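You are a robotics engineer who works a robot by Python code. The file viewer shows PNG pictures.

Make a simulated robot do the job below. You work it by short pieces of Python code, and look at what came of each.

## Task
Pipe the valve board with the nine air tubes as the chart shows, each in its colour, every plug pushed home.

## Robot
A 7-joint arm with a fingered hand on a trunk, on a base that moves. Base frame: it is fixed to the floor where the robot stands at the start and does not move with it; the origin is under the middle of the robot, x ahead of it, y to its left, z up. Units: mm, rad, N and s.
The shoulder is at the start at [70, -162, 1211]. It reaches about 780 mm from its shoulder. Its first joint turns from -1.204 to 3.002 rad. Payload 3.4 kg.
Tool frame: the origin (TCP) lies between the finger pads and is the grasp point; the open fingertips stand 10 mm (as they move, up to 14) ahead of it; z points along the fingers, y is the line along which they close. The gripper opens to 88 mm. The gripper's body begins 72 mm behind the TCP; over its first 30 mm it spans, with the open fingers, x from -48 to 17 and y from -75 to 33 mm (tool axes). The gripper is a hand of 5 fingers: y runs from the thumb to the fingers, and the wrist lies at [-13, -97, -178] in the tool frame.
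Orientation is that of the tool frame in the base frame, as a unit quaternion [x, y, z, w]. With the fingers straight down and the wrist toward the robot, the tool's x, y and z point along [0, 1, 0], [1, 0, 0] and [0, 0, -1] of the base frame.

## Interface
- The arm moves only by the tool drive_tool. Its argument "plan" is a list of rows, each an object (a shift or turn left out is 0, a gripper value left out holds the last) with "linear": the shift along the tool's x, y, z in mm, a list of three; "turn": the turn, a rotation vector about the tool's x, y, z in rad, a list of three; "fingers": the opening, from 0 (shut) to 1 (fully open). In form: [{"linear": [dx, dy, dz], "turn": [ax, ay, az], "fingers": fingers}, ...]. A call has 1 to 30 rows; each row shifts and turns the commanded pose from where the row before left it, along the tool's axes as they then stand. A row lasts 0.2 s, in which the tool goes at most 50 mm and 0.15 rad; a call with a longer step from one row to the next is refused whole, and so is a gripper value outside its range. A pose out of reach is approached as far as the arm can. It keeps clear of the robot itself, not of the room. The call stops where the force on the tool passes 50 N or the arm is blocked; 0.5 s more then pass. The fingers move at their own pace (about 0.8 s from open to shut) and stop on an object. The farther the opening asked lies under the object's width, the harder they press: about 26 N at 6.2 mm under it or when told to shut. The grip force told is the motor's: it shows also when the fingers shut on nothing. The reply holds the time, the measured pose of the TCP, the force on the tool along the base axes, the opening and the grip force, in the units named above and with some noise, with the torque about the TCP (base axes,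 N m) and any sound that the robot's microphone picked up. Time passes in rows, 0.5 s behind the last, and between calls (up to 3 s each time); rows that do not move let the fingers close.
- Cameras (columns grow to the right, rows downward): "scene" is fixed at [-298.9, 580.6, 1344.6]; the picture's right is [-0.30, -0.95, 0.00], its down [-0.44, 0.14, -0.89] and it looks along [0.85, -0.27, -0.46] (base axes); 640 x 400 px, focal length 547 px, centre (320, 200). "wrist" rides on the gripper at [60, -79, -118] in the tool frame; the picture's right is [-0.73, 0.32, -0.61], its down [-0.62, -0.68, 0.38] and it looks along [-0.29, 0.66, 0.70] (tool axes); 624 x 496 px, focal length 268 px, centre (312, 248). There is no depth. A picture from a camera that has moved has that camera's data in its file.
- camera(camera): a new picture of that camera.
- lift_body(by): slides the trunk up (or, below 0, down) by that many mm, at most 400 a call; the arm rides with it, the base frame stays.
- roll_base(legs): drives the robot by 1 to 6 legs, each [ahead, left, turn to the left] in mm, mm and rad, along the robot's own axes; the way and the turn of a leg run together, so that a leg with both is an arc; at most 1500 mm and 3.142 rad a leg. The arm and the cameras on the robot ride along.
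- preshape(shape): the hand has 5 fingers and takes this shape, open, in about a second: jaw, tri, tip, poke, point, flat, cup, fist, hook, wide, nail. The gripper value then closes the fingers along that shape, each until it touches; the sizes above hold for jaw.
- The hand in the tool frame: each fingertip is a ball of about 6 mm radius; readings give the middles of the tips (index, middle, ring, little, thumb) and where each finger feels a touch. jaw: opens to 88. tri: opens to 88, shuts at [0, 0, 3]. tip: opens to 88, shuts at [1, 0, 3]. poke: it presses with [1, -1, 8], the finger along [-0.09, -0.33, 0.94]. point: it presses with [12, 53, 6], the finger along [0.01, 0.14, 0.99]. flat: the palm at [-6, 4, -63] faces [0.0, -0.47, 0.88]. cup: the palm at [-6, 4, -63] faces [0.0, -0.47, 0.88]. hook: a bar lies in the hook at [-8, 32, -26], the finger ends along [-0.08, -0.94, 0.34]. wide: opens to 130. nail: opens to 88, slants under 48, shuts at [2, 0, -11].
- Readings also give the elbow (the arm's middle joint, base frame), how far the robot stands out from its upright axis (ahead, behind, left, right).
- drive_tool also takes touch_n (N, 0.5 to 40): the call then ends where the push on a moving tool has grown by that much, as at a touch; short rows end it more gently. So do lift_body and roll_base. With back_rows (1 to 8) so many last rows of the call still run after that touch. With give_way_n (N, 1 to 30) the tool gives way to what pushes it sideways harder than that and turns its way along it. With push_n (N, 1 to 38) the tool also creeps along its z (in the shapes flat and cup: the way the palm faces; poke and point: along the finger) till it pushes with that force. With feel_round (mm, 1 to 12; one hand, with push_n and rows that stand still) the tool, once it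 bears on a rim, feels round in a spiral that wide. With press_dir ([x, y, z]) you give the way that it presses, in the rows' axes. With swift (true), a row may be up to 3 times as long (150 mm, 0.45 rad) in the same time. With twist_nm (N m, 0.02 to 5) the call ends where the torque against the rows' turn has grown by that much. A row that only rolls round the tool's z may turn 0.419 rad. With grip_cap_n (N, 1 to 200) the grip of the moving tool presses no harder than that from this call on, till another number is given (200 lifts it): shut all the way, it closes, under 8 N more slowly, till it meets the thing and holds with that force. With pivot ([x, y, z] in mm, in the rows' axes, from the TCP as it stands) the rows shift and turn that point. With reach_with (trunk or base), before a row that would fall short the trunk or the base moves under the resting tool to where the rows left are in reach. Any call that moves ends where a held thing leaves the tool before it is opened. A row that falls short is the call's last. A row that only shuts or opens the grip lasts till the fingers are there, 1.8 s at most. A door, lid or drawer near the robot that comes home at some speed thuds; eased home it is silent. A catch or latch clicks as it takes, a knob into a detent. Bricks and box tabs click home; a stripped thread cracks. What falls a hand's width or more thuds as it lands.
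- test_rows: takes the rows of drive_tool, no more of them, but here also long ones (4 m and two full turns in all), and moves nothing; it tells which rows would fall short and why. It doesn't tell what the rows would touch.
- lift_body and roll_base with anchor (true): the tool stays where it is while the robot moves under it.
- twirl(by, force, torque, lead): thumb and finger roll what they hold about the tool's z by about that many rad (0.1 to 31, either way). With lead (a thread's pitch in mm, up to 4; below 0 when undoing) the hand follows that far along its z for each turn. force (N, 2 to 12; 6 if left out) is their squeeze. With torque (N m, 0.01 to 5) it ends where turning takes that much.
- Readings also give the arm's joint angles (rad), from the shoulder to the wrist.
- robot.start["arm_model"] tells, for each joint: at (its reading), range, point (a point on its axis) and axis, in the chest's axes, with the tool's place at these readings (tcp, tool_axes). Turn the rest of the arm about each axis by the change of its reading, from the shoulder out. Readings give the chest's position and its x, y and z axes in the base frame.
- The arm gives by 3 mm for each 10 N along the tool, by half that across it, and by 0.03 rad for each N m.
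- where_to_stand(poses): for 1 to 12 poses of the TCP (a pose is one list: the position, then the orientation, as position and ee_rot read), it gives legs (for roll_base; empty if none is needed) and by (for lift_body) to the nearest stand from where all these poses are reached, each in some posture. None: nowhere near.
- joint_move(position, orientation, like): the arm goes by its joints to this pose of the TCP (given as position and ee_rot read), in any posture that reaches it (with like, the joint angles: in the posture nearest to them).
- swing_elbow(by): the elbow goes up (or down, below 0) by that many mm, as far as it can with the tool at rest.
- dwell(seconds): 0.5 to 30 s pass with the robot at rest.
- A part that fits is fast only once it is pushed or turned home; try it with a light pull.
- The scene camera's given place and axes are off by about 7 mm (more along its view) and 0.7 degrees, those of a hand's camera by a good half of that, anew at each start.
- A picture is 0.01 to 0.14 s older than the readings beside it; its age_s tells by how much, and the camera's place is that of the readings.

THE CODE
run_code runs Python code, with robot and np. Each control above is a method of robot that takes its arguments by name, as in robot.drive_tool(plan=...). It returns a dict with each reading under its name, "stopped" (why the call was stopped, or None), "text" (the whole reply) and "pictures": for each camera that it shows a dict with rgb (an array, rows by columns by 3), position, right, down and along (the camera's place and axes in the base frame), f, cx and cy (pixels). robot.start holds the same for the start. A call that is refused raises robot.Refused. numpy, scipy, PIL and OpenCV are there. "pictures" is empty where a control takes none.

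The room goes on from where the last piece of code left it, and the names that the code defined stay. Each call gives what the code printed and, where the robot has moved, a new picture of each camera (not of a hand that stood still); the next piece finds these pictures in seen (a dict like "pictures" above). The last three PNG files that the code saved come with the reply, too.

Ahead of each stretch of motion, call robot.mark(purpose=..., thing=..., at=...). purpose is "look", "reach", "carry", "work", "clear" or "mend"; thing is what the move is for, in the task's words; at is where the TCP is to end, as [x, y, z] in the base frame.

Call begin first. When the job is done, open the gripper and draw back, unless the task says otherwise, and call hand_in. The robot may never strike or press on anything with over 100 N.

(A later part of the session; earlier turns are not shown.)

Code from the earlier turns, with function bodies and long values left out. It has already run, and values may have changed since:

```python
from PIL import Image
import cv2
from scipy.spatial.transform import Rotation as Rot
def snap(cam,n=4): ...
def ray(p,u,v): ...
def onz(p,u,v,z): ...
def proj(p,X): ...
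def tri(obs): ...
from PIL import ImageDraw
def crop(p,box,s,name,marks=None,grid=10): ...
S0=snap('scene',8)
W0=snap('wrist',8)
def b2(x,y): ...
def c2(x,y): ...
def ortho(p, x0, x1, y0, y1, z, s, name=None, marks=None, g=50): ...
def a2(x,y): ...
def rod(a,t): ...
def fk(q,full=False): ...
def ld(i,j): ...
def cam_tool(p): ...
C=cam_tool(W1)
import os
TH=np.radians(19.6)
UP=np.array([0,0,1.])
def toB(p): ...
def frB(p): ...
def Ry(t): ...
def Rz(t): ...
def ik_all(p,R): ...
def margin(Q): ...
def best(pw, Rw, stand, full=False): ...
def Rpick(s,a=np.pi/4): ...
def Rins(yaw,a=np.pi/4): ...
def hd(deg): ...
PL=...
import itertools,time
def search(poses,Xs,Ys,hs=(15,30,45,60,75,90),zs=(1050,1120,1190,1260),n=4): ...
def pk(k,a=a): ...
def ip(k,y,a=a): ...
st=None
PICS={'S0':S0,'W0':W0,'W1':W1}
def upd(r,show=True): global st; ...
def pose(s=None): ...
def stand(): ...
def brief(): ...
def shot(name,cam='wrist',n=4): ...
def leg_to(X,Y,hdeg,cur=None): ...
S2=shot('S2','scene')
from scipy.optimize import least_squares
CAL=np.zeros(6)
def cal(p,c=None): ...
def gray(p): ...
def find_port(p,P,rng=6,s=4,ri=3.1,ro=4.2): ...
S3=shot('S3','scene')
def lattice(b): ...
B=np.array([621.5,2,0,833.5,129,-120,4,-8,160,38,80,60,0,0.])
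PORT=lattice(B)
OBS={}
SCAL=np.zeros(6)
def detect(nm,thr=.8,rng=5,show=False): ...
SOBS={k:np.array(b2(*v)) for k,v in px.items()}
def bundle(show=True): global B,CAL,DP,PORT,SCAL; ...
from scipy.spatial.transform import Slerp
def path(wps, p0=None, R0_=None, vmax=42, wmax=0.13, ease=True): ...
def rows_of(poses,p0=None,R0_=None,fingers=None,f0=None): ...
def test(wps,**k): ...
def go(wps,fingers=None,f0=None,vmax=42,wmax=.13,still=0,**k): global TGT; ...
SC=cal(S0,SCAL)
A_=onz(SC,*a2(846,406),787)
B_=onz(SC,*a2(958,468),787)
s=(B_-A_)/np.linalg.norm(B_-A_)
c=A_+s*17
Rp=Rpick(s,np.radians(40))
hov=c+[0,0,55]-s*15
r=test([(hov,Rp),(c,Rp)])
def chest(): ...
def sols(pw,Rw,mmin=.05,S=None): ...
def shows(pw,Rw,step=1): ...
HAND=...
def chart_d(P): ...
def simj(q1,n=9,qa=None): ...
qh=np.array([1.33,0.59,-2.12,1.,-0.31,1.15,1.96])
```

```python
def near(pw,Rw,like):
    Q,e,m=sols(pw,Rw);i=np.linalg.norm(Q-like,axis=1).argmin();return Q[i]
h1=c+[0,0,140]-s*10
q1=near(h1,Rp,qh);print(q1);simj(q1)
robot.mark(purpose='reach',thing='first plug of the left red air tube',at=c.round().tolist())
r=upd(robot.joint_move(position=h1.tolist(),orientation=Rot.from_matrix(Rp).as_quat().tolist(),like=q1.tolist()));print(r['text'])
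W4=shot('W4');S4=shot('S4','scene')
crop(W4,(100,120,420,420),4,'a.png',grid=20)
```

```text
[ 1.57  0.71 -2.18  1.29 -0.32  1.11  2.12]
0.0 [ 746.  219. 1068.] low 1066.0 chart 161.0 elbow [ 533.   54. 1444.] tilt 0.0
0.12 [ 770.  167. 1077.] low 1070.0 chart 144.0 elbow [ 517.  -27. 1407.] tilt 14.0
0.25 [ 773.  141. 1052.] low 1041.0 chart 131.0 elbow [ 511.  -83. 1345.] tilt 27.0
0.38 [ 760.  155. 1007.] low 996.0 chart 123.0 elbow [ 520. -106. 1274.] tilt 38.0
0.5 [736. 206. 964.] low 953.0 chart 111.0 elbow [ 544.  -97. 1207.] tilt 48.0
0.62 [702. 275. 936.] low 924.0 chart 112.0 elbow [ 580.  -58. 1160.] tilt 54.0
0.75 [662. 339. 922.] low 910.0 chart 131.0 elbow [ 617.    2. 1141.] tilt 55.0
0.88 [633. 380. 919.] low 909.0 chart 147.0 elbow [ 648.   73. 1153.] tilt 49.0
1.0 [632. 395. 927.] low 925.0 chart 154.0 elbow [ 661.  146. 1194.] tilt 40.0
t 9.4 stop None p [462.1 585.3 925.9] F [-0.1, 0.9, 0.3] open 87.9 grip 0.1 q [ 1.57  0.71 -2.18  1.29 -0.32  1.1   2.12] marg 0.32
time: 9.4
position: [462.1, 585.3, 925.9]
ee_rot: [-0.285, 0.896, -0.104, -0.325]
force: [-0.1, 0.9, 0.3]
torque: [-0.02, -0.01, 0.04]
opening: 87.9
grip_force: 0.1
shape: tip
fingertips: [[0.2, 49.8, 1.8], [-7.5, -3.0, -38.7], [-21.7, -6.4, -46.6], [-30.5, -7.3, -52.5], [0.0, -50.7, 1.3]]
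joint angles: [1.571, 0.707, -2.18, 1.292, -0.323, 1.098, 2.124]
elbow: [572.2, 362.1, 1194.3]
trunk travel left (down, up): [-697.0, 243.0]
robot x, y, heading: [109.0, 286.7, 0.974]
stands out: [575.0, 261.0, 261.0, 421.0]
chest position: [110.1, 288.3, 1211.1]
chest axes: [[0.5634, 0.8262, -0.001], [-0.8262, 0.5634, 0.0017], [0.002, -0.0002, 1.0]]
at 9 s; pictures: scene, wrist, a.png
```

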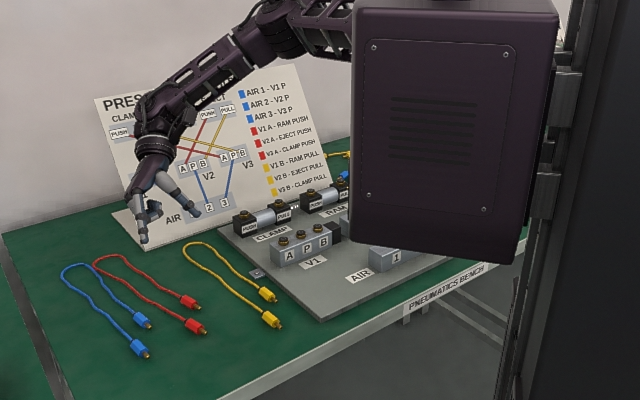

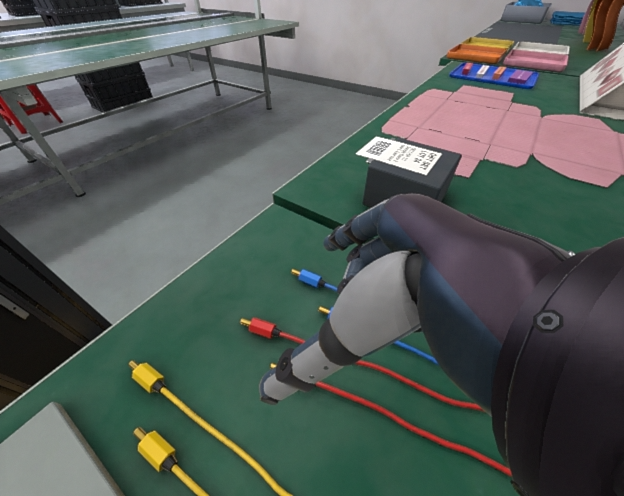

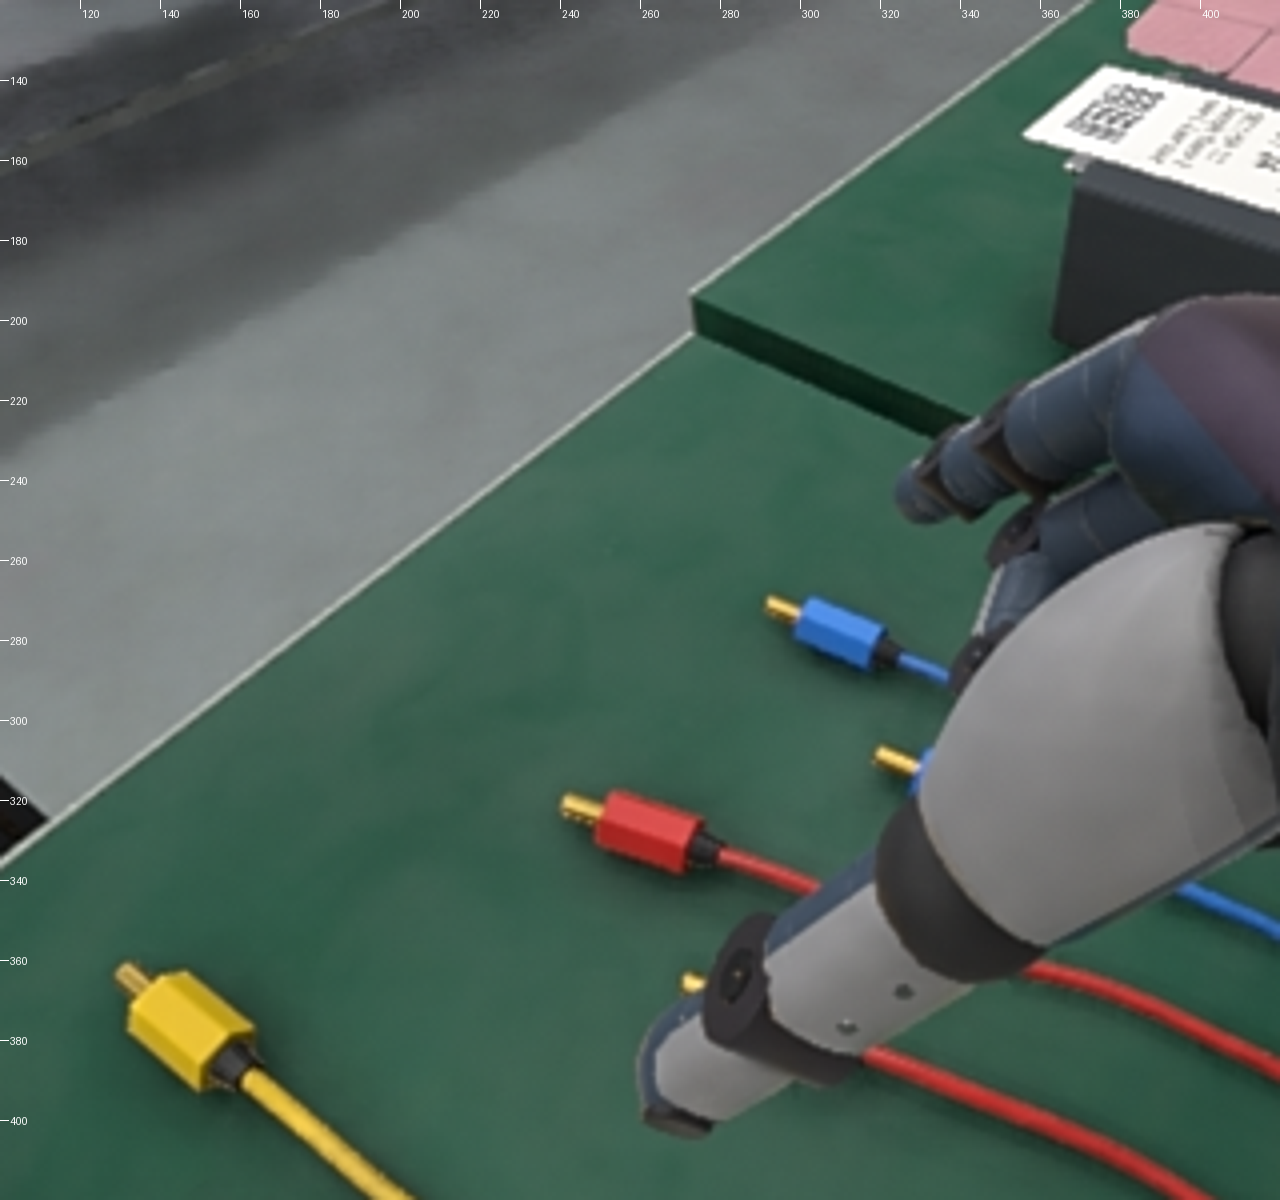

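```python
from scipy.spatial import ConvexHull
from scipy.special import erf
DIM=dict(L=26.,R=9.3,rs=3.,Ls=13.,rc0=4.5,rc1=3.,Lc=7.,rt=2.2)
def frame(s,roll,ref=UP):
    u=ref-s*(ref@s);u/=np.linalg.norm(u);v=np.cross(s,u)
    return u*np.cos(roll)+v*np.sin(roll),v*np.cos(roll)-u*np.sin(roll)
def cover(uv,G,sig):
    try: h=ConvexHull(uv)
    except Exception: return np.zeros(len(G))
    d=(G@h.equations[:,:2].T+h.equations[:,2]).max(1)
    return .5-.5*erf(d/(sig*1.4142))
def plug_parts(cam,c,s,roll,D,ref=UP):
    # c: middle of the body; s: toward the stem; roll 0: a flat faces ref
    u,v=frame(s,roll,ref);t=np.radians(30+60*np.arange(6));ring=np.cos(t)[:,None]*u+np.sin(t)[:,None]*v
    t2=np.linspace(0,2*np.pi,20,endpoint=False);cir=np.cos(t2)[:,None]*u+np.sin(t2)[:,None]*v
    F=c+s*D['L']/2+ring*D['R'];Bk=c-s*D['L']/2+ring*D['R'];o=cam['position']
    stem=np.concatenate([c+s*D['L']/2+cir*D['rs'],c+s*(D['L']/2+D['Ls'])+cir*D['rs']])
    cone=np.concatenate([c-s*D['L']/2+cir*D['rc0'],c-s*(D['L']/2+D['Lc'])+cir*D['rc1']])
    tube=np.concatenate([c-s*(D['L']/2+D['Lc'])+cir*D['rt'],c-s*(D['L']/2+D['Lc']+10)+cir*D['rt']])
    faces=[]
    for i in range(6):
        j=(i+1)%6;n=ring[i]+ring[j]
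        faces.append(np.array([F[i],F[j],Bk[j],Bk[i]]) if n@(o-F[i])>0 else None)
    fv=s@(o-F[0])>0;bv=s@(o-Bk[0])<0
    return dict(body=np.concatenate([F,Bk]),faces=faces+[F if fv else None,Bk if bv else None],stem=stem,cone=cone,tube=tube,fv=fv,bv=bv)
def layers(cam,P,G,sig):
    cv_=lambda X:cover(proj(cam,X),G,sig)
    b=cv_(P['body']);fs=np.array([cv_(f) if f is not None else np.zeros(len(G)) for f in P['faces']])+1e-9
    fs=fs/fs.sum(0)*b
    st_=cv_(P['stem']);co=cv_(P['cone']);tu=cv_(P['tube'])
    if P['fv']: fs=fs*(1-st_)
    else: st_=st_*(1-b)
    if P['bv']: co=co*(1-tu);fs=fs*(1-co-tu)
    else: co=co*(1-b);tu=tu*(1-b)*(1-co)
    Lr=np.concatenate([fs,[st_,co,tu]]);bg=np.clip(1-Lr.sum(0),0,1)
    return Lr,bg
def window(cam,P,pad=3,mask=None):
    uv=proj(cam,np.concatenate([P['body'],P['stem'],P['cone']]));h,w=cam['rgb'].shape[:2]
    u0,v0=np.maximum(uv.min(0)-pad-1,0).astype(int);u1,v1=np.minimum(uv.max(0)+pad+2,[w,h]).astype(int)
    U,V=np.meshgrid(np.arange(u0,u1),np.arange(v0,v1));G=np.stack([U.ravel(),V.ravel()],1)+.5
    k=np.zeros(len(G),bool)
    for part in('body','stem','cone'):
        hh=ConvexHull(proj(cam,P[part]));k|=(G@hh.equations[:,:2].T+hh.equations[:,2]).max(1)<pad
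    if mask is not None: k&=~mask[V.ravel(),U.ravel()]
    return G[k],cam['rgb'][V.ravel()[k],U.ravel()[k]].astype(float)
def img_res(cam,P,G,I,sig):
    Lr,bg=layers(cam,P,G,sig);g=(G-G.mean(0))/20
    A=np.concatenate([Lr,[bg,bg*g[:,0],bg*g[:,1]]]).T
    col=np.linalg.solve(A.T@A+1e-2*np.eye(A.shape[1]),A.T@I)
    return (A@col-I).ravel()
def draw_plug(cam,P,name,s=10,pad=22,extra=None):
    uv=proj(cam,P['body']).mean(0);ext=np.ptp(proj(cam,np.concatenate([P['stem'],P['cone']])),axis=0).max()/2+pad*.5
    box=tuple(int(x) for x in(uv[0]-ext,uv[1]-ext,uv[0]+ext,uv[1]+ext));s=max(3,int(560/(2*ext)))
    im=Image.fromarray(cam['rgb']).crop(box).resize(((box[2]-box[0])*s,(box[3]-box[1])*s),Image.BICUBIC);d=ImageDraw.Draw(im)
    for X in [f for f in P['faces'] if f is not None]+[P['stem'],P['cone']]+(extra or []):
        q=proj(cam,X);q=(q[ConvexHull(q).vertices]-box[:2])*s
        d.line([tuple(x) for x in np.concatenate([q,q[:1]])],fill='white')
    if name: im.save(name)
    return im
def tile(ims,name):
    W=sum(i.width for i in ims);H=max(i.height for i in ims);o=Image.new('RGB',(W,H));x=0
    for i in ims:o.paste(i,(x,0));x+=i.width
    o.save(name)
def hdv(a,e=0): return np.array([np.cos(a)*np.cos(e),np.sin(a)*np.cos(e),np.sin(e)])
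cw=cal(W4);SC=cal(S0,SCAL)
init={}
for k,(a_,b_) in {'Lb1':((553,667),(645,757)),'Lb2':((566,503),(657,580)),'Lr1':((872,546),(992,617)),'Lr2':((846,406),(958,468)),'Ly1':((1337,498),(1441,582)),'Ly2':((1318,352),(1414,423))}.items():
    A_=onz(SC,*a2(*a_),786);B_=onz(SC,*a2(*b_),786);s_=(B_-A_)/np.linalg.norm(B_-A_);init[k]=(A_+s_*18,s_)
    print(k,init[k],proj(cw,init[k][0]))
for k,uv in {'Lb1':(310,278),'Lr1':(262.5,327.7),'Ly1':(147.5,377.5),'Ly2':(156,449)}.items():
    print(k,tri([(cw,*uv),(SC,*proj(SC,init[k][0]))]))
```

```text
Lb1 (array([367.69, 658.24, 786.  ]), array([-0.89, -0.46,  0.  ])) [312.54 278.72]
Lb2 (array([433.61, 654.17, 786.  ]), array([-0.87, -0.49,  0.  ])) [344.52 319.21]
Lr1 (array([391.43, 576.55, 786.  ]), array([-0.82, -0.58,  0.  ])) [264.13 328.89]
Lr2 (array([454.5 , 578.05, 786.  ]), array([-0.81, -0.58,  0.  ])) [297.81 378.22]
Ly1 (array([371.31, 460.23, 786.  ]), array([-0.91, -0.4 ,  0.  ])) [145.39 380.23]
Ly2 (array([436.65, 451.57, 786.  ]), array([-0.91, -0.42,  0.  ])) [153.34 457.76]
Lb1 (array([365.62, 656.99, 787.23]), [1.1, 1.1])
Lr1 (array([389.83, 576.1 , 787.21]), [0.5, 0.5])
Ly1 (array([370.15, 461.49, 786.64]), [1.1, 1.1])
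Ly2 (array([432.8 , 453.8 , 788.37]), [1.6, 1.6])
at 9 s; pictures: none, as the robot has not moved
```

```python
keys=['Lb1','Lr1','Ly1','Ly2'];uv0={'Lb1':(310,278),'Lr1':(262.5,327.7),'Ly1':(147.5,377.5),'Ly2':(156,449)}
dk=['L','R','rs','Ls','rc0','rc1','Lc']
ZP=787.
def fit_dims(roll0):
    x0=np.array([DIM[k] for k in dk]+[.7]+sum([[*onz(cw,*uv0[k],ZP)[:2],np.arctan2(init[k][1][1],init[k][1][0]),roll0] for k in keys],[]))
    def parts(x):
        D=dict(DIM,**dict(zip(dk,x[:7])));return [plug_parts(cw,np.array([y[0],y[1],ZP]),hdv(y[2]),y[3],D) for y in x[8:].reshape(-1,4)]
    for it in range(2):
        wins=[window(cw,P,2.5) for P in parts(x0)]
        f=lambda x:np.concatenate([img_res(cw,P,G,I,x[7]) for P,(G,I) in zip(parts(x),wins)])
        o=least_squares(f,x0,loss='soft_l1',f_scale=8,x_scale=[1]*7+[.2]+[1,1,.05,.1]*4,max_nfev=25);x0=o.x
    print(roll0,o.cost,dict(zip(dk,x0[:7].round(2))),x0[7]);print(x0[8:].reshape(-1,4));return x0,parts(x0)
t=time.time()
x1,P1=fit_dims(0.);x2,P2=fit_dims(.52);print(time.time()-t)
tile([draw_plug(cw,P,None) for P in P1[1:]],'a.png')
tile([draw_plug(cw,P,None) for P in P2[1:]],'b.png')
```

```text
0.0 298825.21245507686 {'L': np.float64(25.96), 'R': np.float64(7.95), 'rs': np.float64(1.86), 'Ls': np.float64(13.56), 'rc0': np.float64(2.8), 'rc1': np.float64(0.52), 'Lc': np.float64(7.64)} 0.6261978467296924
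[[366.12 656.39  -2.68  -0.1 ]
 [389.93 576.06  -2.54  -0.05]
 [370.83 463.29  -2.74   0.  ]
 [433.71 455.25  -2.73   0.01]]
0.52 299009.0763955029 {'L': np.float64(25.96), 'R': np.float64(7.96), 'rs': np.float64(1.85), 'Ls': np.float64(13.58), 'rc0': np.float64(2.81), 'rc1': np.float64(0.52), 'Lc': np.float64(7.64)} 0.6262157634924563
[[366.14 656.38  -2.68   0.95]
 [389.93 576.06  -2.54  -0.05]
 [370.83 463.3   -2.74   0.  ]
 [433.71 455.25  -2.73   1.06]]
26.094817399978638
at 9 s; pictures: a.png, b.png
```

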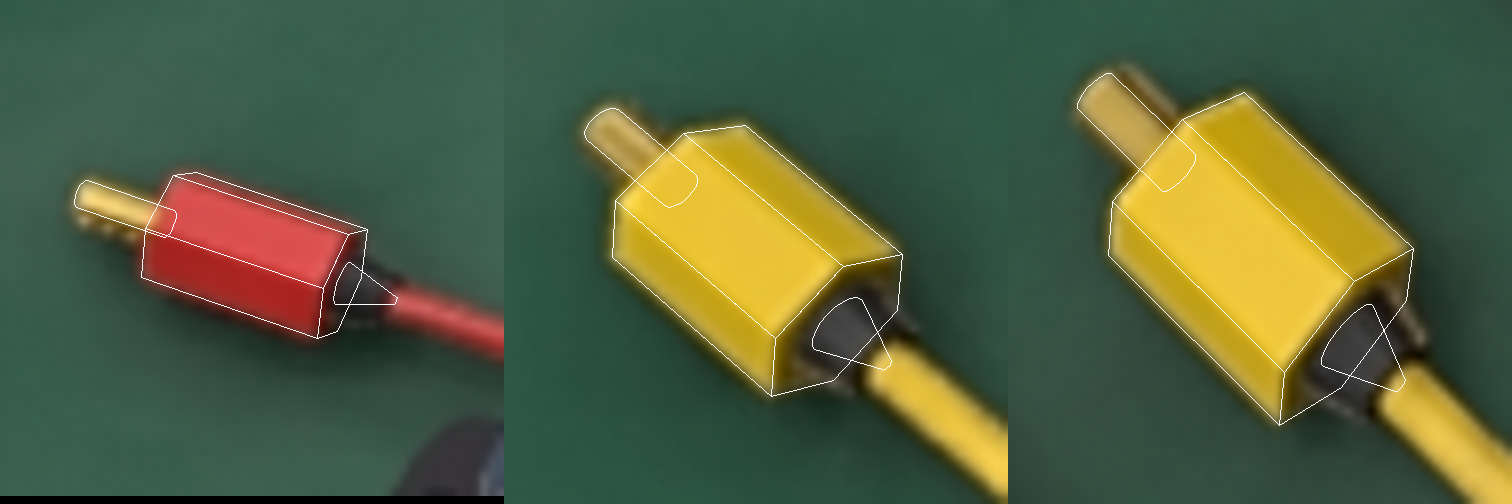

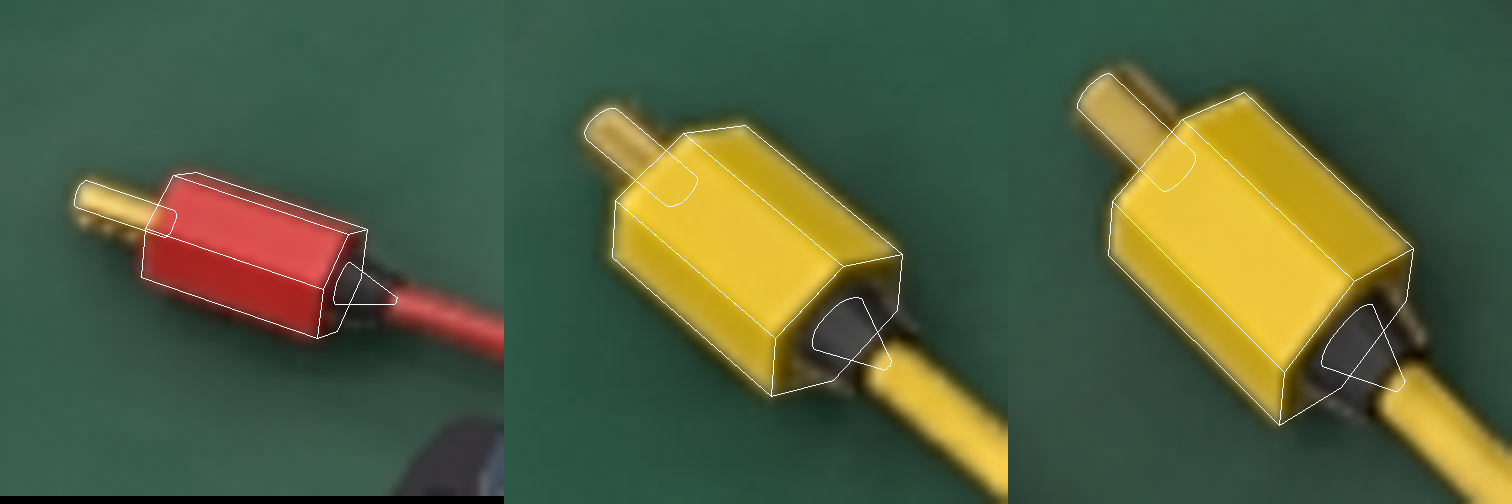

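```python
DIM.update(L=26.,R=8.,rs=2.5,Ls=13.5,rc0=4.5,rc1=2.8,Lc=7.)
c=np.array([453.,578.,787]);s=hdv(-2.52)
Rp=Rpick(s,np.radians(42))
hov=c-35*Rp[:,2]-4*Rp[:,1]+[0,0,3]
test([(hov,Rp),(c,Rp)])
r=go([(hov,Rp)],fingers=.4);print(st['fingertips'])
W5=shot('W5');S5=shot('S5','scene')
cw=cal(W5)
tile([draw_plug(cw,plug_parts(cw,c,s,0,DIM),None,pad=60),draw_plug(cw,plug_parts(cw,np.array([389.93,576.06,787]),hdv(-2.54),0,DIM),None,pad=60)],'a.png')
```

```text
5 every row is in reach
fingertips at the last pose, as now bent (base frame): [[423.0, 616.0, 787.0], [480.0, 593.0, 812.0], [494.0, 599.0, 808.0], [503.0, 605.0, 807.0], [481.0, 536.0, 787.0]]
t 10.8 stop None p [472.  589.5 817.2] F [-0.4, 0.3, -0.5] open 30.4 grip 0.0 q [ 1.22  0.48 -2.1   0.73 -0.26  1.29  1.89] marg 0.12
  err [-2.4  1.1  1.2] [1. 7. 4.]
[[0.8, 15.5, 2.2], [-7.4, -3.4, -40.0], [-21.9, -6.0, -47.1], [-31.7, -6.1, -53.6], [1.0, -18.6, 1.7]]
at 11 s; pictures: scene, wrist, a.png
```

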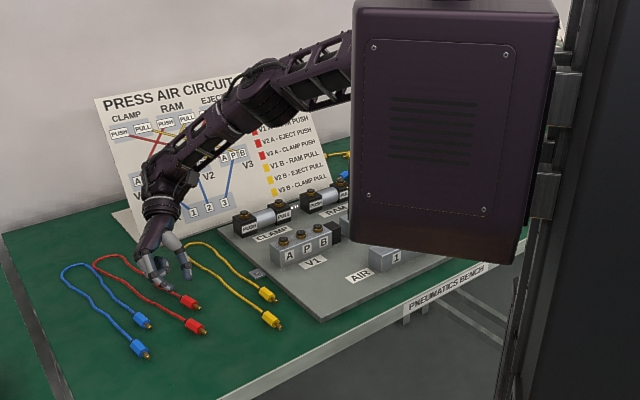

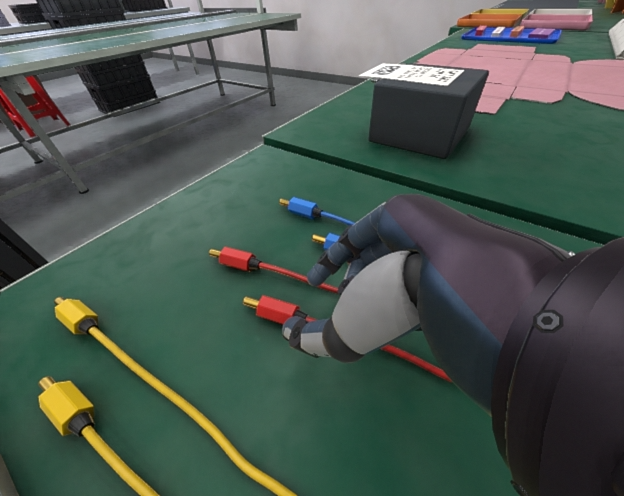

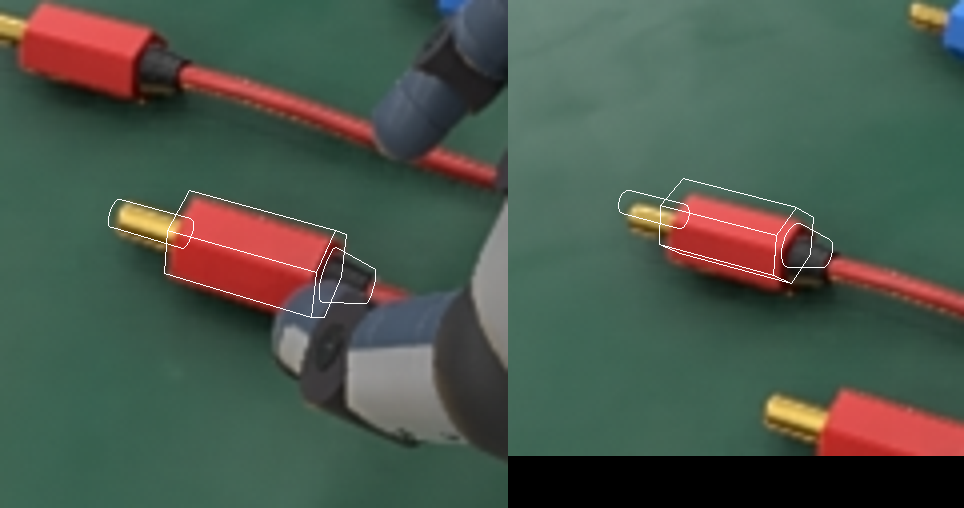

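```python
def img_res(cam,P,G,I,sig):
    Lr,bg=layers(cam,P,G,sig);g=(G-G.mean(0))/20
    n=len(P['stem'])//2;a_,b_=proj(cam,np.array([P['stem'][:n].mean(0),P['stem'][n:].mean(0)]));d=(b_-a_)/np.linalg.norm(b_-a_)
    lat=(G-a_)@np.array([-d[1],d[0]]);lat=np.clip(lat/np.abs((proj(cam,P['stem'])-a_)@np.array([-d[1],d[0]])).max(),-1,1)
    A=np.concatenate([Lr,[bg,bg*g[:,0],bg*g[:,1],Lr[8]*lat*.3,Lr[8]*lat**2*.3]]).T
    reg=np.full(A.shape[1],1e-2);reg[-2:]=.3
    w=np.ones(len(A))
    for _ in range(2):
        Aw=A*w[:,None];col=np.linalg.solve(Aw.T@A+np.diag(reg),Aw.T@I);e=A@col-I
        w=1/np.sqrt(1+(e**2).mean(1)/100)
    return e.ravel()
def handmask(p):
    f=p['rgb'].astype(float);r_,g_,b_=f[...,0],f[...,1],f[...,2]
    mx=f.max(2);mn=f.min(2);sat=(mx-mn)/(mx+1)
    m=((sat<.2)&(mx>60))|((b_>g_)&(b_>r_)&(sat<.5))
    m=cv2.morphologyEx(m.astype(np.uint8),cv2.MORPH_OPEN,np.ones((3,3),np.uint8))
    return cv2.dilate(m,np.ones((5,5),np.uint8))>0
def fit_lying(cam,c0,a0,z=None,mask=None,free_roll=False):
    z=ZP if z is None else z
    x=np.array([c0[0],c0[1],a0,0.]);mk=lambda x:plug_parts(cam,np.array([x[0],x[1],z]),hdv(x[2]),x[3],DIM)
    for sig,pad in((1.6,6),(.65,2.5)):
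        G,I=window(cam,mk(x),pad,mask)
        f=lambda x:np.append(img_res(cam,mk(x),G,I,sig),x[3]*(30 if free_roll and sig<1 else 3000))
        o=least_squares(f,x,loss='soft_l1',f_scale=8,x_scale=[1,1,.05,.1],max_nfev=15,xtol=1e-5,ftol=1e-4);x=o.x
    return np.array([x[0],x[1],z]),x[2],mk(x),float(np.sqrt((o.fun**2).mean()))
PF={}
guess={'Lb1':([366,656.4],-2.68),'Lr1':([390,576],-2.54),'Ly1':([370.8,463.3],-2.74),'Ly2':([433.7,455.2],-2.73),'Lr2':([453,578],-2.52)}
ims=[]
for nm in('W4','W5'):
    cw=cal(PICS[nm]);hm=handmask(cw)
    for k,(xy,an) in guess.items():
        if (nm,k)==('W4','Lr2'):continue
        cc,an,P,e=fit_lying(cw,xy,an,787 if nm=='W4' else 785.5,hm if k=='Lr2' else None);PF[nm,k]=(proj(cw,cc),an);print(nm,k,cc,round(an,3),round(e,1))
        if nm=='W5':ims.append(draw_plug(cw,P,None))
for k in keys: print(k,tri([(cal(PICS[n]),*PF[n,k][0]) for n in('W4','W5')]))
tile(ims[1:],'a.png')
print(W5['position'],pose()[0]+pose()[1]@C['position'])
```

```text
W4 Lb1 [366.59 655.88 787.  ] -2.671 11.1
W4 Lr1 [390.11 575.99 787.  ] -2.525 10.6
W4 Ly1 [370.88 463.32 787.  ] -2.734 10.9
W4 Ly2 [433.75 455.31 787.  ] -2.737 11.5
W5 Lb1 [369.68 654.3  785.5 ] -2.688 12.2
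W5 Lr1 [392.83 575.67 785.5 ] -2.539 13.3
W5 Ly1 [374.22 465.63 785.5 ] -2.736 14.3
W5 Ly2 [435.73 457.61 785.5 ] -2.736 16.4
W5 Lr2 [453.24 578.31 785.5 ] -2.552 13.1
Lb1 (array([360.88, 659.76, 777.82]), [0.1, 0.1])
Lr1 (array([385.36, 577.15, 778.03]), [0.0, 0.0])
Ly1 (array([364.56, 460.74, 776.74]), [0.4, 0.4])
Ly2 (array([429.93, 452.54, 777.18]), [0.4, 0.4])
[546.9 543.1 941.5] [545.74 543.39 944.55]
at 11 s; pictures: none, as the robot has not moved
```

```python
SC=cal(S0,SCAL)
POBS={(n,k):v[0] for (n,k),v in PF.items()}
guess['Lb2']=([433,654],-2.63)
for k,(xy,an) in guess.items():
    cc,an,P,e=fit_lying(SC,init[k][0],an,786);POBS['S0',k]=proj(SC,cc);print(k,cc,round(an,3),round(e,1))
cw=cal(W0)
for k in('y1','y2','r1','r2','b1','b2'):
    uv=dict(y1=((1397,403),(450,772)),y2=((1370,298),(770,731)),r1=((1430,207),(1046,770)),r2=((1352,167),(1085,698)),b1=((960,155),(853,349)),b2=((850,158),(782,250)))[k]
    for nm,cam,u in(('S0',SC,b2(*uv[0])),('W0',cw,c2(*uv[1]))):
        cc,an,P,e=fit_lying(cam,onz(cam,*u,785),np.radians(PL[k][1]),785);POBS[nm,k]=proj(cam,cc);print(nm,k,cc,round(np.degrees(an),1),round(e,1))
PXY={k:onz(SC,*uv,785)[:2] for (n,k),uv in POBS.items() if n=='S0'}
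for nm in('W0','W2','W3'): detect(nm,.7,4)
def bundle(show=True):
    global B,CAL,PORT,SCAL,DP,ZP,PXY
    nms=sorted(({n for n,_ in OBS}|{n for n,_ in POBS})-{'S0'});pk_=list(PXY);n0=27+2*len(pk_)
    def res(x,parts=False):
        b=x[:14];c=x[14:20];sc=x[20:26];L=lattice(b)
        cams={n:cal(cal(PICS[n],c),x[n0+6*i:n0+6+6*i]) for i,n in enumerate(nms)};cams['S0']=s=cal(S0,sc)
        Q={k:np.array([*x[27+2*i:29+2*i],x[26]]) for i,k in enumerate(pk_)}
        e=np.array([proj(cams[n],L[k])-uv for (n,k),uv in OBS.items()])
        es=np.array([proj(s,L[k])-uv for k,uv in SOBS.items()])
        ep=np.array([proj(cams[n],Q[k])-uv for (n,k),uv in POBS.items()])
        if parts: return e,es,ep
        pr=np.concatenate([c[:3]/3,c[3:]/.007,sc[:3]/7,sc[3:]/.012,b[12:14]/1,(x[n0:].reshape(-1,6)/[.3,.3,.3,.0012,.0012,.0012]).ravel()])
        return np.concatenate([e.ravel()/.15,es.ravel()/.4,ep.ravel()/.3,pr])
    x0=np.concatenate([B,CAL,SCAL,[ZP],np.concatenate([PXY[k] for k in pk_]),np.zeros(6*len(nms))])
    o=least_squares(res,x0,loss='soft_l1',x_scale='jac',max_nfev=30)
    B=o.x[:14];CAL=o.x[14:20];SCAL=o.x[20:26];ZP=o.x[26];PORT=lattice(B);DP=dict(zip(nms,o.x[n0:].reshape(-1,6)));PXY=dict(zip(pk_,o.x[27:n0].reshape(-1,2)))
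    e,es,ep=res(o.x,True);sd=np.sqrt(np.diag(np.linalg.inv(o.jac.T@o.jac)))
    if show:
        print('B',B,'yaw',round(B[2],4),'ZP',ZP.round(2),'\nsd',sd[:4],sd[26].round(2),'CAL',CAL[:3],CAL[3:]*1000,'sd',sd[14:17],sd[17:20]*1000,'\nSCAL',SCAL[:3],SCAL[3:]*1000,'rms',e.std().round(2),es.std().round(2),ep.std().round(2),'n',len(e))
        for (nk,ee) in list(zip(OBS,e))+list(zip(POBS,ep)):
            if np.abs(ee).max()>.6: print('  big',nk,ee)
bundle();print({k:(v[:3].round(2).tolist(),(v[3:]*1000).round(1).tolist()) for k,v in DP.items()});print(PXY)
```

```text
Lb1 [364.43 656.64 786.  ] -2.689 12.4
Lr1 [389.01 574.21 786.  ] -2.535 9.6
Ly1 [369.27 458.77 786.  ] -2.735 15.0
Ly2 [434.04 450.58 786.  ] -2.741 14.9
Lr2 [452.15 576.41 786.  ] -2.542 11.7
Lb2 [429.68 652.   786.  ] -2.66 11.3
S0 y1 [ 556.27 -130.88  785.  ] 193.6 15.2
W0 y1 [ 560.53 -136.59  785.  ] 194.6 12.1
S0 y2 [ 659.58 -188.02  785.  ] 205.1 14.3
W0 y2 [ 663.85 -193.66  785.  ] 205.6 13.4
S0 r1 [ 749.58 -289.35  785.  ] 223.6 11.2
W0 r1 [ 753.41 -294.54  785.  ] 217.6 10.7
S0 r2 [ 811.7  -281.26  785.  ] 221.5 13.7
W0 r2 [ 816.09 -286.89  785.  ] 218.2 9.3
S0 b1 [899.08 -72.86 785.  ] 100.2 15.9
W0 b1 [901.13 -77.25 785.  ] 103.4 9.9
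S0 b2 [919.75 -11.26 785.  ] 96.3 18.5
W0 b2 [922.36 -17.12 785.  ] 98.5 14.2
B [ 619.38    5.74   -0.    837.78  130.06 -119.99    3.96   -7.93  159.93   37.97   79.96   59.95    0.17    0.1 ] yaw -0.0 ZP 787.64 
sd [1.74 2.02 0.   3.47] 3.37 CAL [-1.04 -3.03 -5.63] [-2.1  -3.58 -0.15] sd [1.65 2.97 2.23] [2.31 2.57 2.37] 
SCAL [ 5.1   4.7  -2.67] [  6.12 -12.13   4.19] rms 0.06 0.17 0.11 n 23
{'W0': ([-0.06, 0.13, 0.02], [-0.8, -0.1, -1.2]), 'W2': ([0.33, 0.02, 0.14], [0.3, 1.7, -0.2]), 'W3': ([-0.98, 0.01, -0.0], [-0.3, -2.9, 2.0]), 'W4': ([0.09, 0.1, 0.12], [-0.1, 0.4, -0.8]), 'W5': ([0.03, -0.58, -0.97], [0.8, -0.3, 0.9])}
{'Lb1': array([361.15, 654.83]), 'Lr1': array([385.95, 572.71]), 'Ly1': array([367.1 , 457.79]), 'Ly2': array([431.37, 449.83]), 'Lr2': array([449.01, 575.38]), 'Lb2': array([426.22, 650.85]), 'y1': array([ 556.29, -129.35]), 'y2': array([ 660.04, -185.91]), 'r1': array([ 750.45, -286.44]), 'r2': array([ 812.99, -278.4 ]), 'b1': array([896.63, -68.37]), 'b2': array([917.77,  -7.82])}
at 11 s; pictures: none, as the robot has not moved
```

```python
def mount():
    return cal(C)
def overlay_tips(pic,tips,name,box=(240,220,380,420),s=6):
    m=mount();im=Image.fromarray(pic['rgb']).crop(box).resize(((box[2]-box[0])*s,(box[3]-box[1])*s),Image.BICUBIC);d=ImageDraw.Draw(im)
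    for cam,colr in((m,'magenta'),(C,'cyan')):
      for t in tips:
        u=np.random.RandomState(0).randn(400,3);u=u/np.linalg.norm(u,axis=1)[:,None]*6+t
        q=proj(cam,u);q=(q[ConvexHull(q).vertices]-box[:2])*s;d.line([tuple(x) for x in np.concatenate([q,q[:1]])],fill=colr)
    if name: im.save(name)
    return im
print(mount()['position'])
tile([overlay_tips(W4,np.array([[0.2,49.8,1.8],[0,-50.7,1.3]]),None),overlay_tips(W5,np.array([[0.8,23.,2.2],[1,-24.,1.7]]),None)],'a.png')
SC=cal(S0,SCAL)
ims=[]
for Sx in (S2,S3,S4):
    p,R=pose(Sx['reply']);tp=p+np.array(Sx['reply']['fingertips'])[[0,4]]@R.T;uv=proj(SC,tp);u,v=uv.mean(0).astype(int)
    crop(Sx,(u-35,v-25,u+35,v+25),8,'t.png',marks=uv,grid=0);ims.append(Image.open('t.png').copy())
tile(ims,'b.png');os.remove('t.png')
```

```text
[  66.04  -81.95 -120.95]
at 11 s; pictures: a.png, b.png
```

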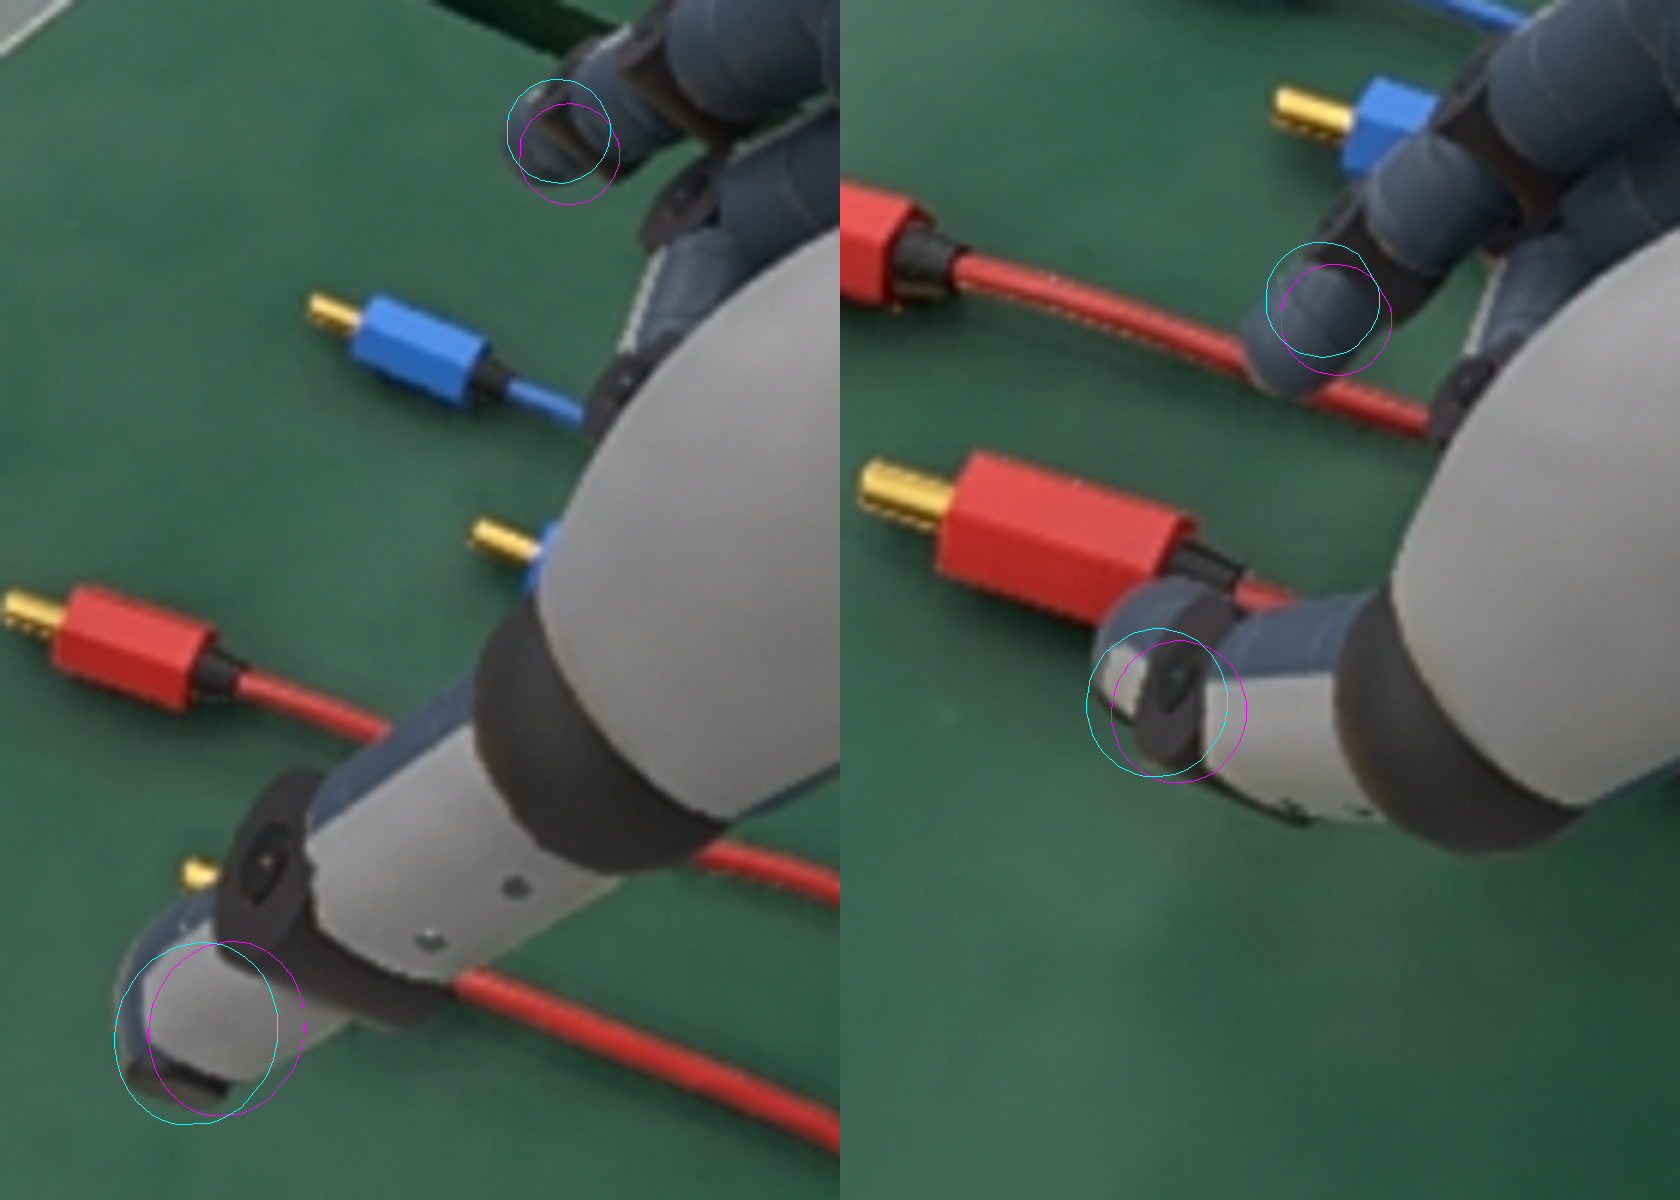

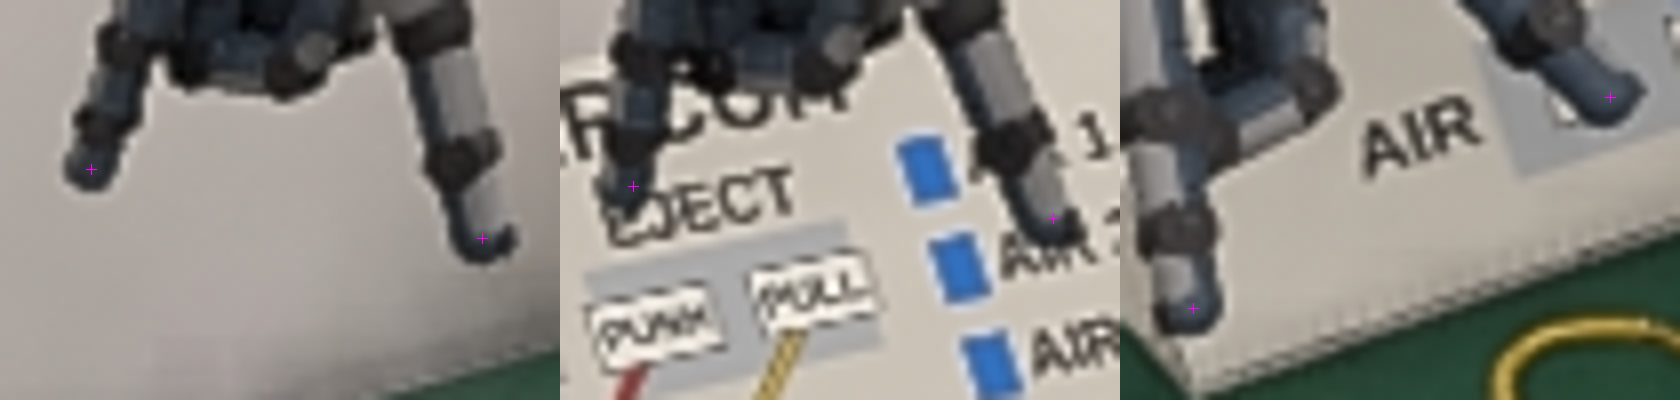

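```python
TIPW=[(np.array([0.2,49.8,1.8]),np.array([331.7,242.3]),1.0),(np.array([0,-50.7,1.3]),np.array([272.5,389.5]),2.0)]
TIPS=[]
for Sx,offs in((S2,[(1,-4),(-2,-3)]),(S3,[(-3,-3),(-1,-2)]),(S4,[(-6,-1),(-3,0)])):
    p,R=pose(Sx['reply']);tp=p+np.array(Sx['reply']['fingertips'])[[0,4]]@R.T
    for X,uv,o in zip(tp,proj(SC,tp),offs): TIPS.append((X,uv+np.array(o)/8))
ZPRI=[]
def bundle(show=True):
    global B,CAL,PORT,SCAL,DP,ZP,PXY
    nms=sorted(({n for n,_ in OBS}|{n for n,_ in POBS})-{'S0'});pk_=list(PXY);n0=27+2*len(pk_)
    def res(x,parts=False):
        b=x[:14];c=x[14:20];sc=x[20:26];L=lattice(b)
        cams={n:cal(cal(PICS[n],c),x[n0+6*i:n0+6+6*i]) for i,n in enumerate(nms)};cams['S0']=s=cal(S0,sc)
        Q={k:np.array([*x[27+2*i:29+2*i],x[26]]) for i,k in enumerate(pk_)}
        e=np.array([proj(cams[n],L[k])-uv for (n,k),uv in OBS.items()])
        es=np.array([proj(s,L[k])-uv for k,uv in SOBS.items()])
        ep=np.array([proj(cams[n],Q[k])-uv for (n,k),uv in POBS.items()])
        m=cal(C,c);et=np.concatenate([(proj(m,X)-uv)/w for X,uv,w in TIPW]+[(proj(s,X)-uv)/.6 for X,uv in TIPS])
        if parts: return e,es,ep,et
        pr=np.concatenate([c[:3]/3,c[3:]/.007,sc[:3]/7,sc[3:]/.012,b[12:14]/.2,(x[n0:].reshape(-1,6)/[.3,.3,.3,.0012,.0012,.0012]).ravel(),[(x[i]-v)/w for i,v,w in ZPRI]])
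        return np.concatenate([e.ravel()/.15,es.ravel()/.4,ep.ravel()/.3,et,pr])
    x0=np.concatenate([B,CAL,SCAL,[ZP],np.concatenate([PXY[k] for k in pk_]),np.zeros(6*len(nms))])
    o=least_squares(res,x0,loss='soft_l1',x_scale='jac',max_nfev=30)
    B=o.x[:14];CAL=o.x[14:20];SCAL=o.x[20:26];ZP=o.x[26];PORT=lattice(B);DP=dict(zip(nms,o.x[n0:].reshape(-1,6)));PXY=dict(zip(pk_,o.x[27:n0].reshape(-1,2)))
    e,es,ep,et=res(o.x,True);sd=np.sqrt(np.diag(np.linalg.inv(o.jac.T@o.jac)))
    if show:
        print('B',B,'yaw',round(B[2],4),'ZP',ZP.round(2),'\nsd',sd[:4],sd[26].round(2),'CAL',CAL[:3],CAL[3:]*1000,'sd',sd[14:17],sd[17:20]*1000,'\nSCAL',SCAL[:3],SCAL[3:]*1000,'rms',e.std().round(2),es.std().round(2),ep.std().round(2),'n',len(e),'mount',mount()['position'],'tips',et[:4])
        for (nk,ee) in list(zip(OBS,e))+list(zip(POBS,ep)):
            if np.abs(ee).max()>.6: print('  big',nk,ee)
bundle();print({k:(v[:3].round(2).tolist(),(v[3:]*1000).round(1).tolist()) for k,v in DP.items()});print(PXY['Lr2'])
def pose_from_cam(p):
    M=np.array([p['right'],p['down'],p['along']]).T;Mc=np.array([C['right'],C['down'],C['along']]).T
    R=Rot.from_matrix(M@Mc.T).as_matrix();return p['position']-R@C['position'],R
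for n in('W1','W2','W3','W4','W5'):
    p,R=pose_from_cam(PICS[n]);p2,R2=pose(PICS[n]['reply']);print(n,p-p2,Rot.from_matrix(R@R2.T).as_rotvec()*1000)
```

```text
B [ 620.11    4.     -0.    836.3   130.39 -120.25    3.97   -7.95  160.3    38.06   80.17   60.12    0.04    0.01] yaw -0.0024 ZP 786.19 
sd [0.86 0.8  0.   0.81] 0.78 CAL [-0.03 -1.62 -4.67] [-3.7  -3.2   1.61] sd [0.72 0.67 0.82] [1.59 1.97 1.56] 
SCAL [ 2.62  5.14 -2.45] [ 6.03 -9.18  4.9 ] rms 0.06 0.18 0.12 n 23 mount [  64.15  -81.95 -120.35] tips [ 1.74  0.97  1.53 -0.36]
{'W0': ([-0.06, 0.17, 0.03], [-1.0, -0.0, -1.6]), 'W2': ([0.23, -0.05, 0.17], [0.4, 1.7, -0.1]), 'W3': ([-1.0, -0.06, 0.07], [0.3, -2.0, 2.2]), 'W4': ([0.03, 0.16, 0.0], [-0.5, 0.1, -0.7]), 'W5': ([-0.06, -0.42, -1.55], [0.8, -0.6, 0.9])}
[450.41 575.36]
W1 [ 0. -0.  0.] [-0. -0. -0.]
W2 [-1.2  -1.12 -0.02] [-1.69  1.42 -1.5 ]
W3 [ 1.93 -0.78  1.05] [ 0.04  0.77 -2.77]
W4 [0.7  0.83 0.73] [-2.75 -2.13  0.7 ]
W5 [ 1.28 -0.25 -3.1 ] [-0.85 -0.23 -2.05]
at 11 s; pictures: none, as the robot has not moved
```

```python
for i in range(3):
    r=robot.camera(camera='wrist');p=r['pictures']['wrist'];print(r['taken'],p['position'],p['age_s'],pose_from_cam(p)[0])
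print(W5['position'],TGT[0])
print(seen['wrist']['position'])
W5b=shot('W5b');d=np.abs(W5b['rgb'].astype(int)-W5['rgb']).max(2);print(d.max(),(d>25).sum())
tile([overlay_tips(W5,np.array([[0.8,15.5,2.2],[1,-18.6,1.7]]),None),overlay_tips(W5b,np.array([[0.8,15.5,2.2],[1,-18.6,1.7]]),None)],'a.png')
```

```text
[546.9 543.1 941.5] 0.073 [473.28 589.25 814.1 ]
 [546.9 543.1 941.5] 0.073 [473.28 589.25 814.1 ]
 [546.9 543.1 941.5] 0.073 [473.28 589.25 814.1 ]
[546.9 543.1 941.5] [474.37 588.39 816.01]
[546.9 543.1 941.5]
15 0
at 11 s; pictures: a.png
```

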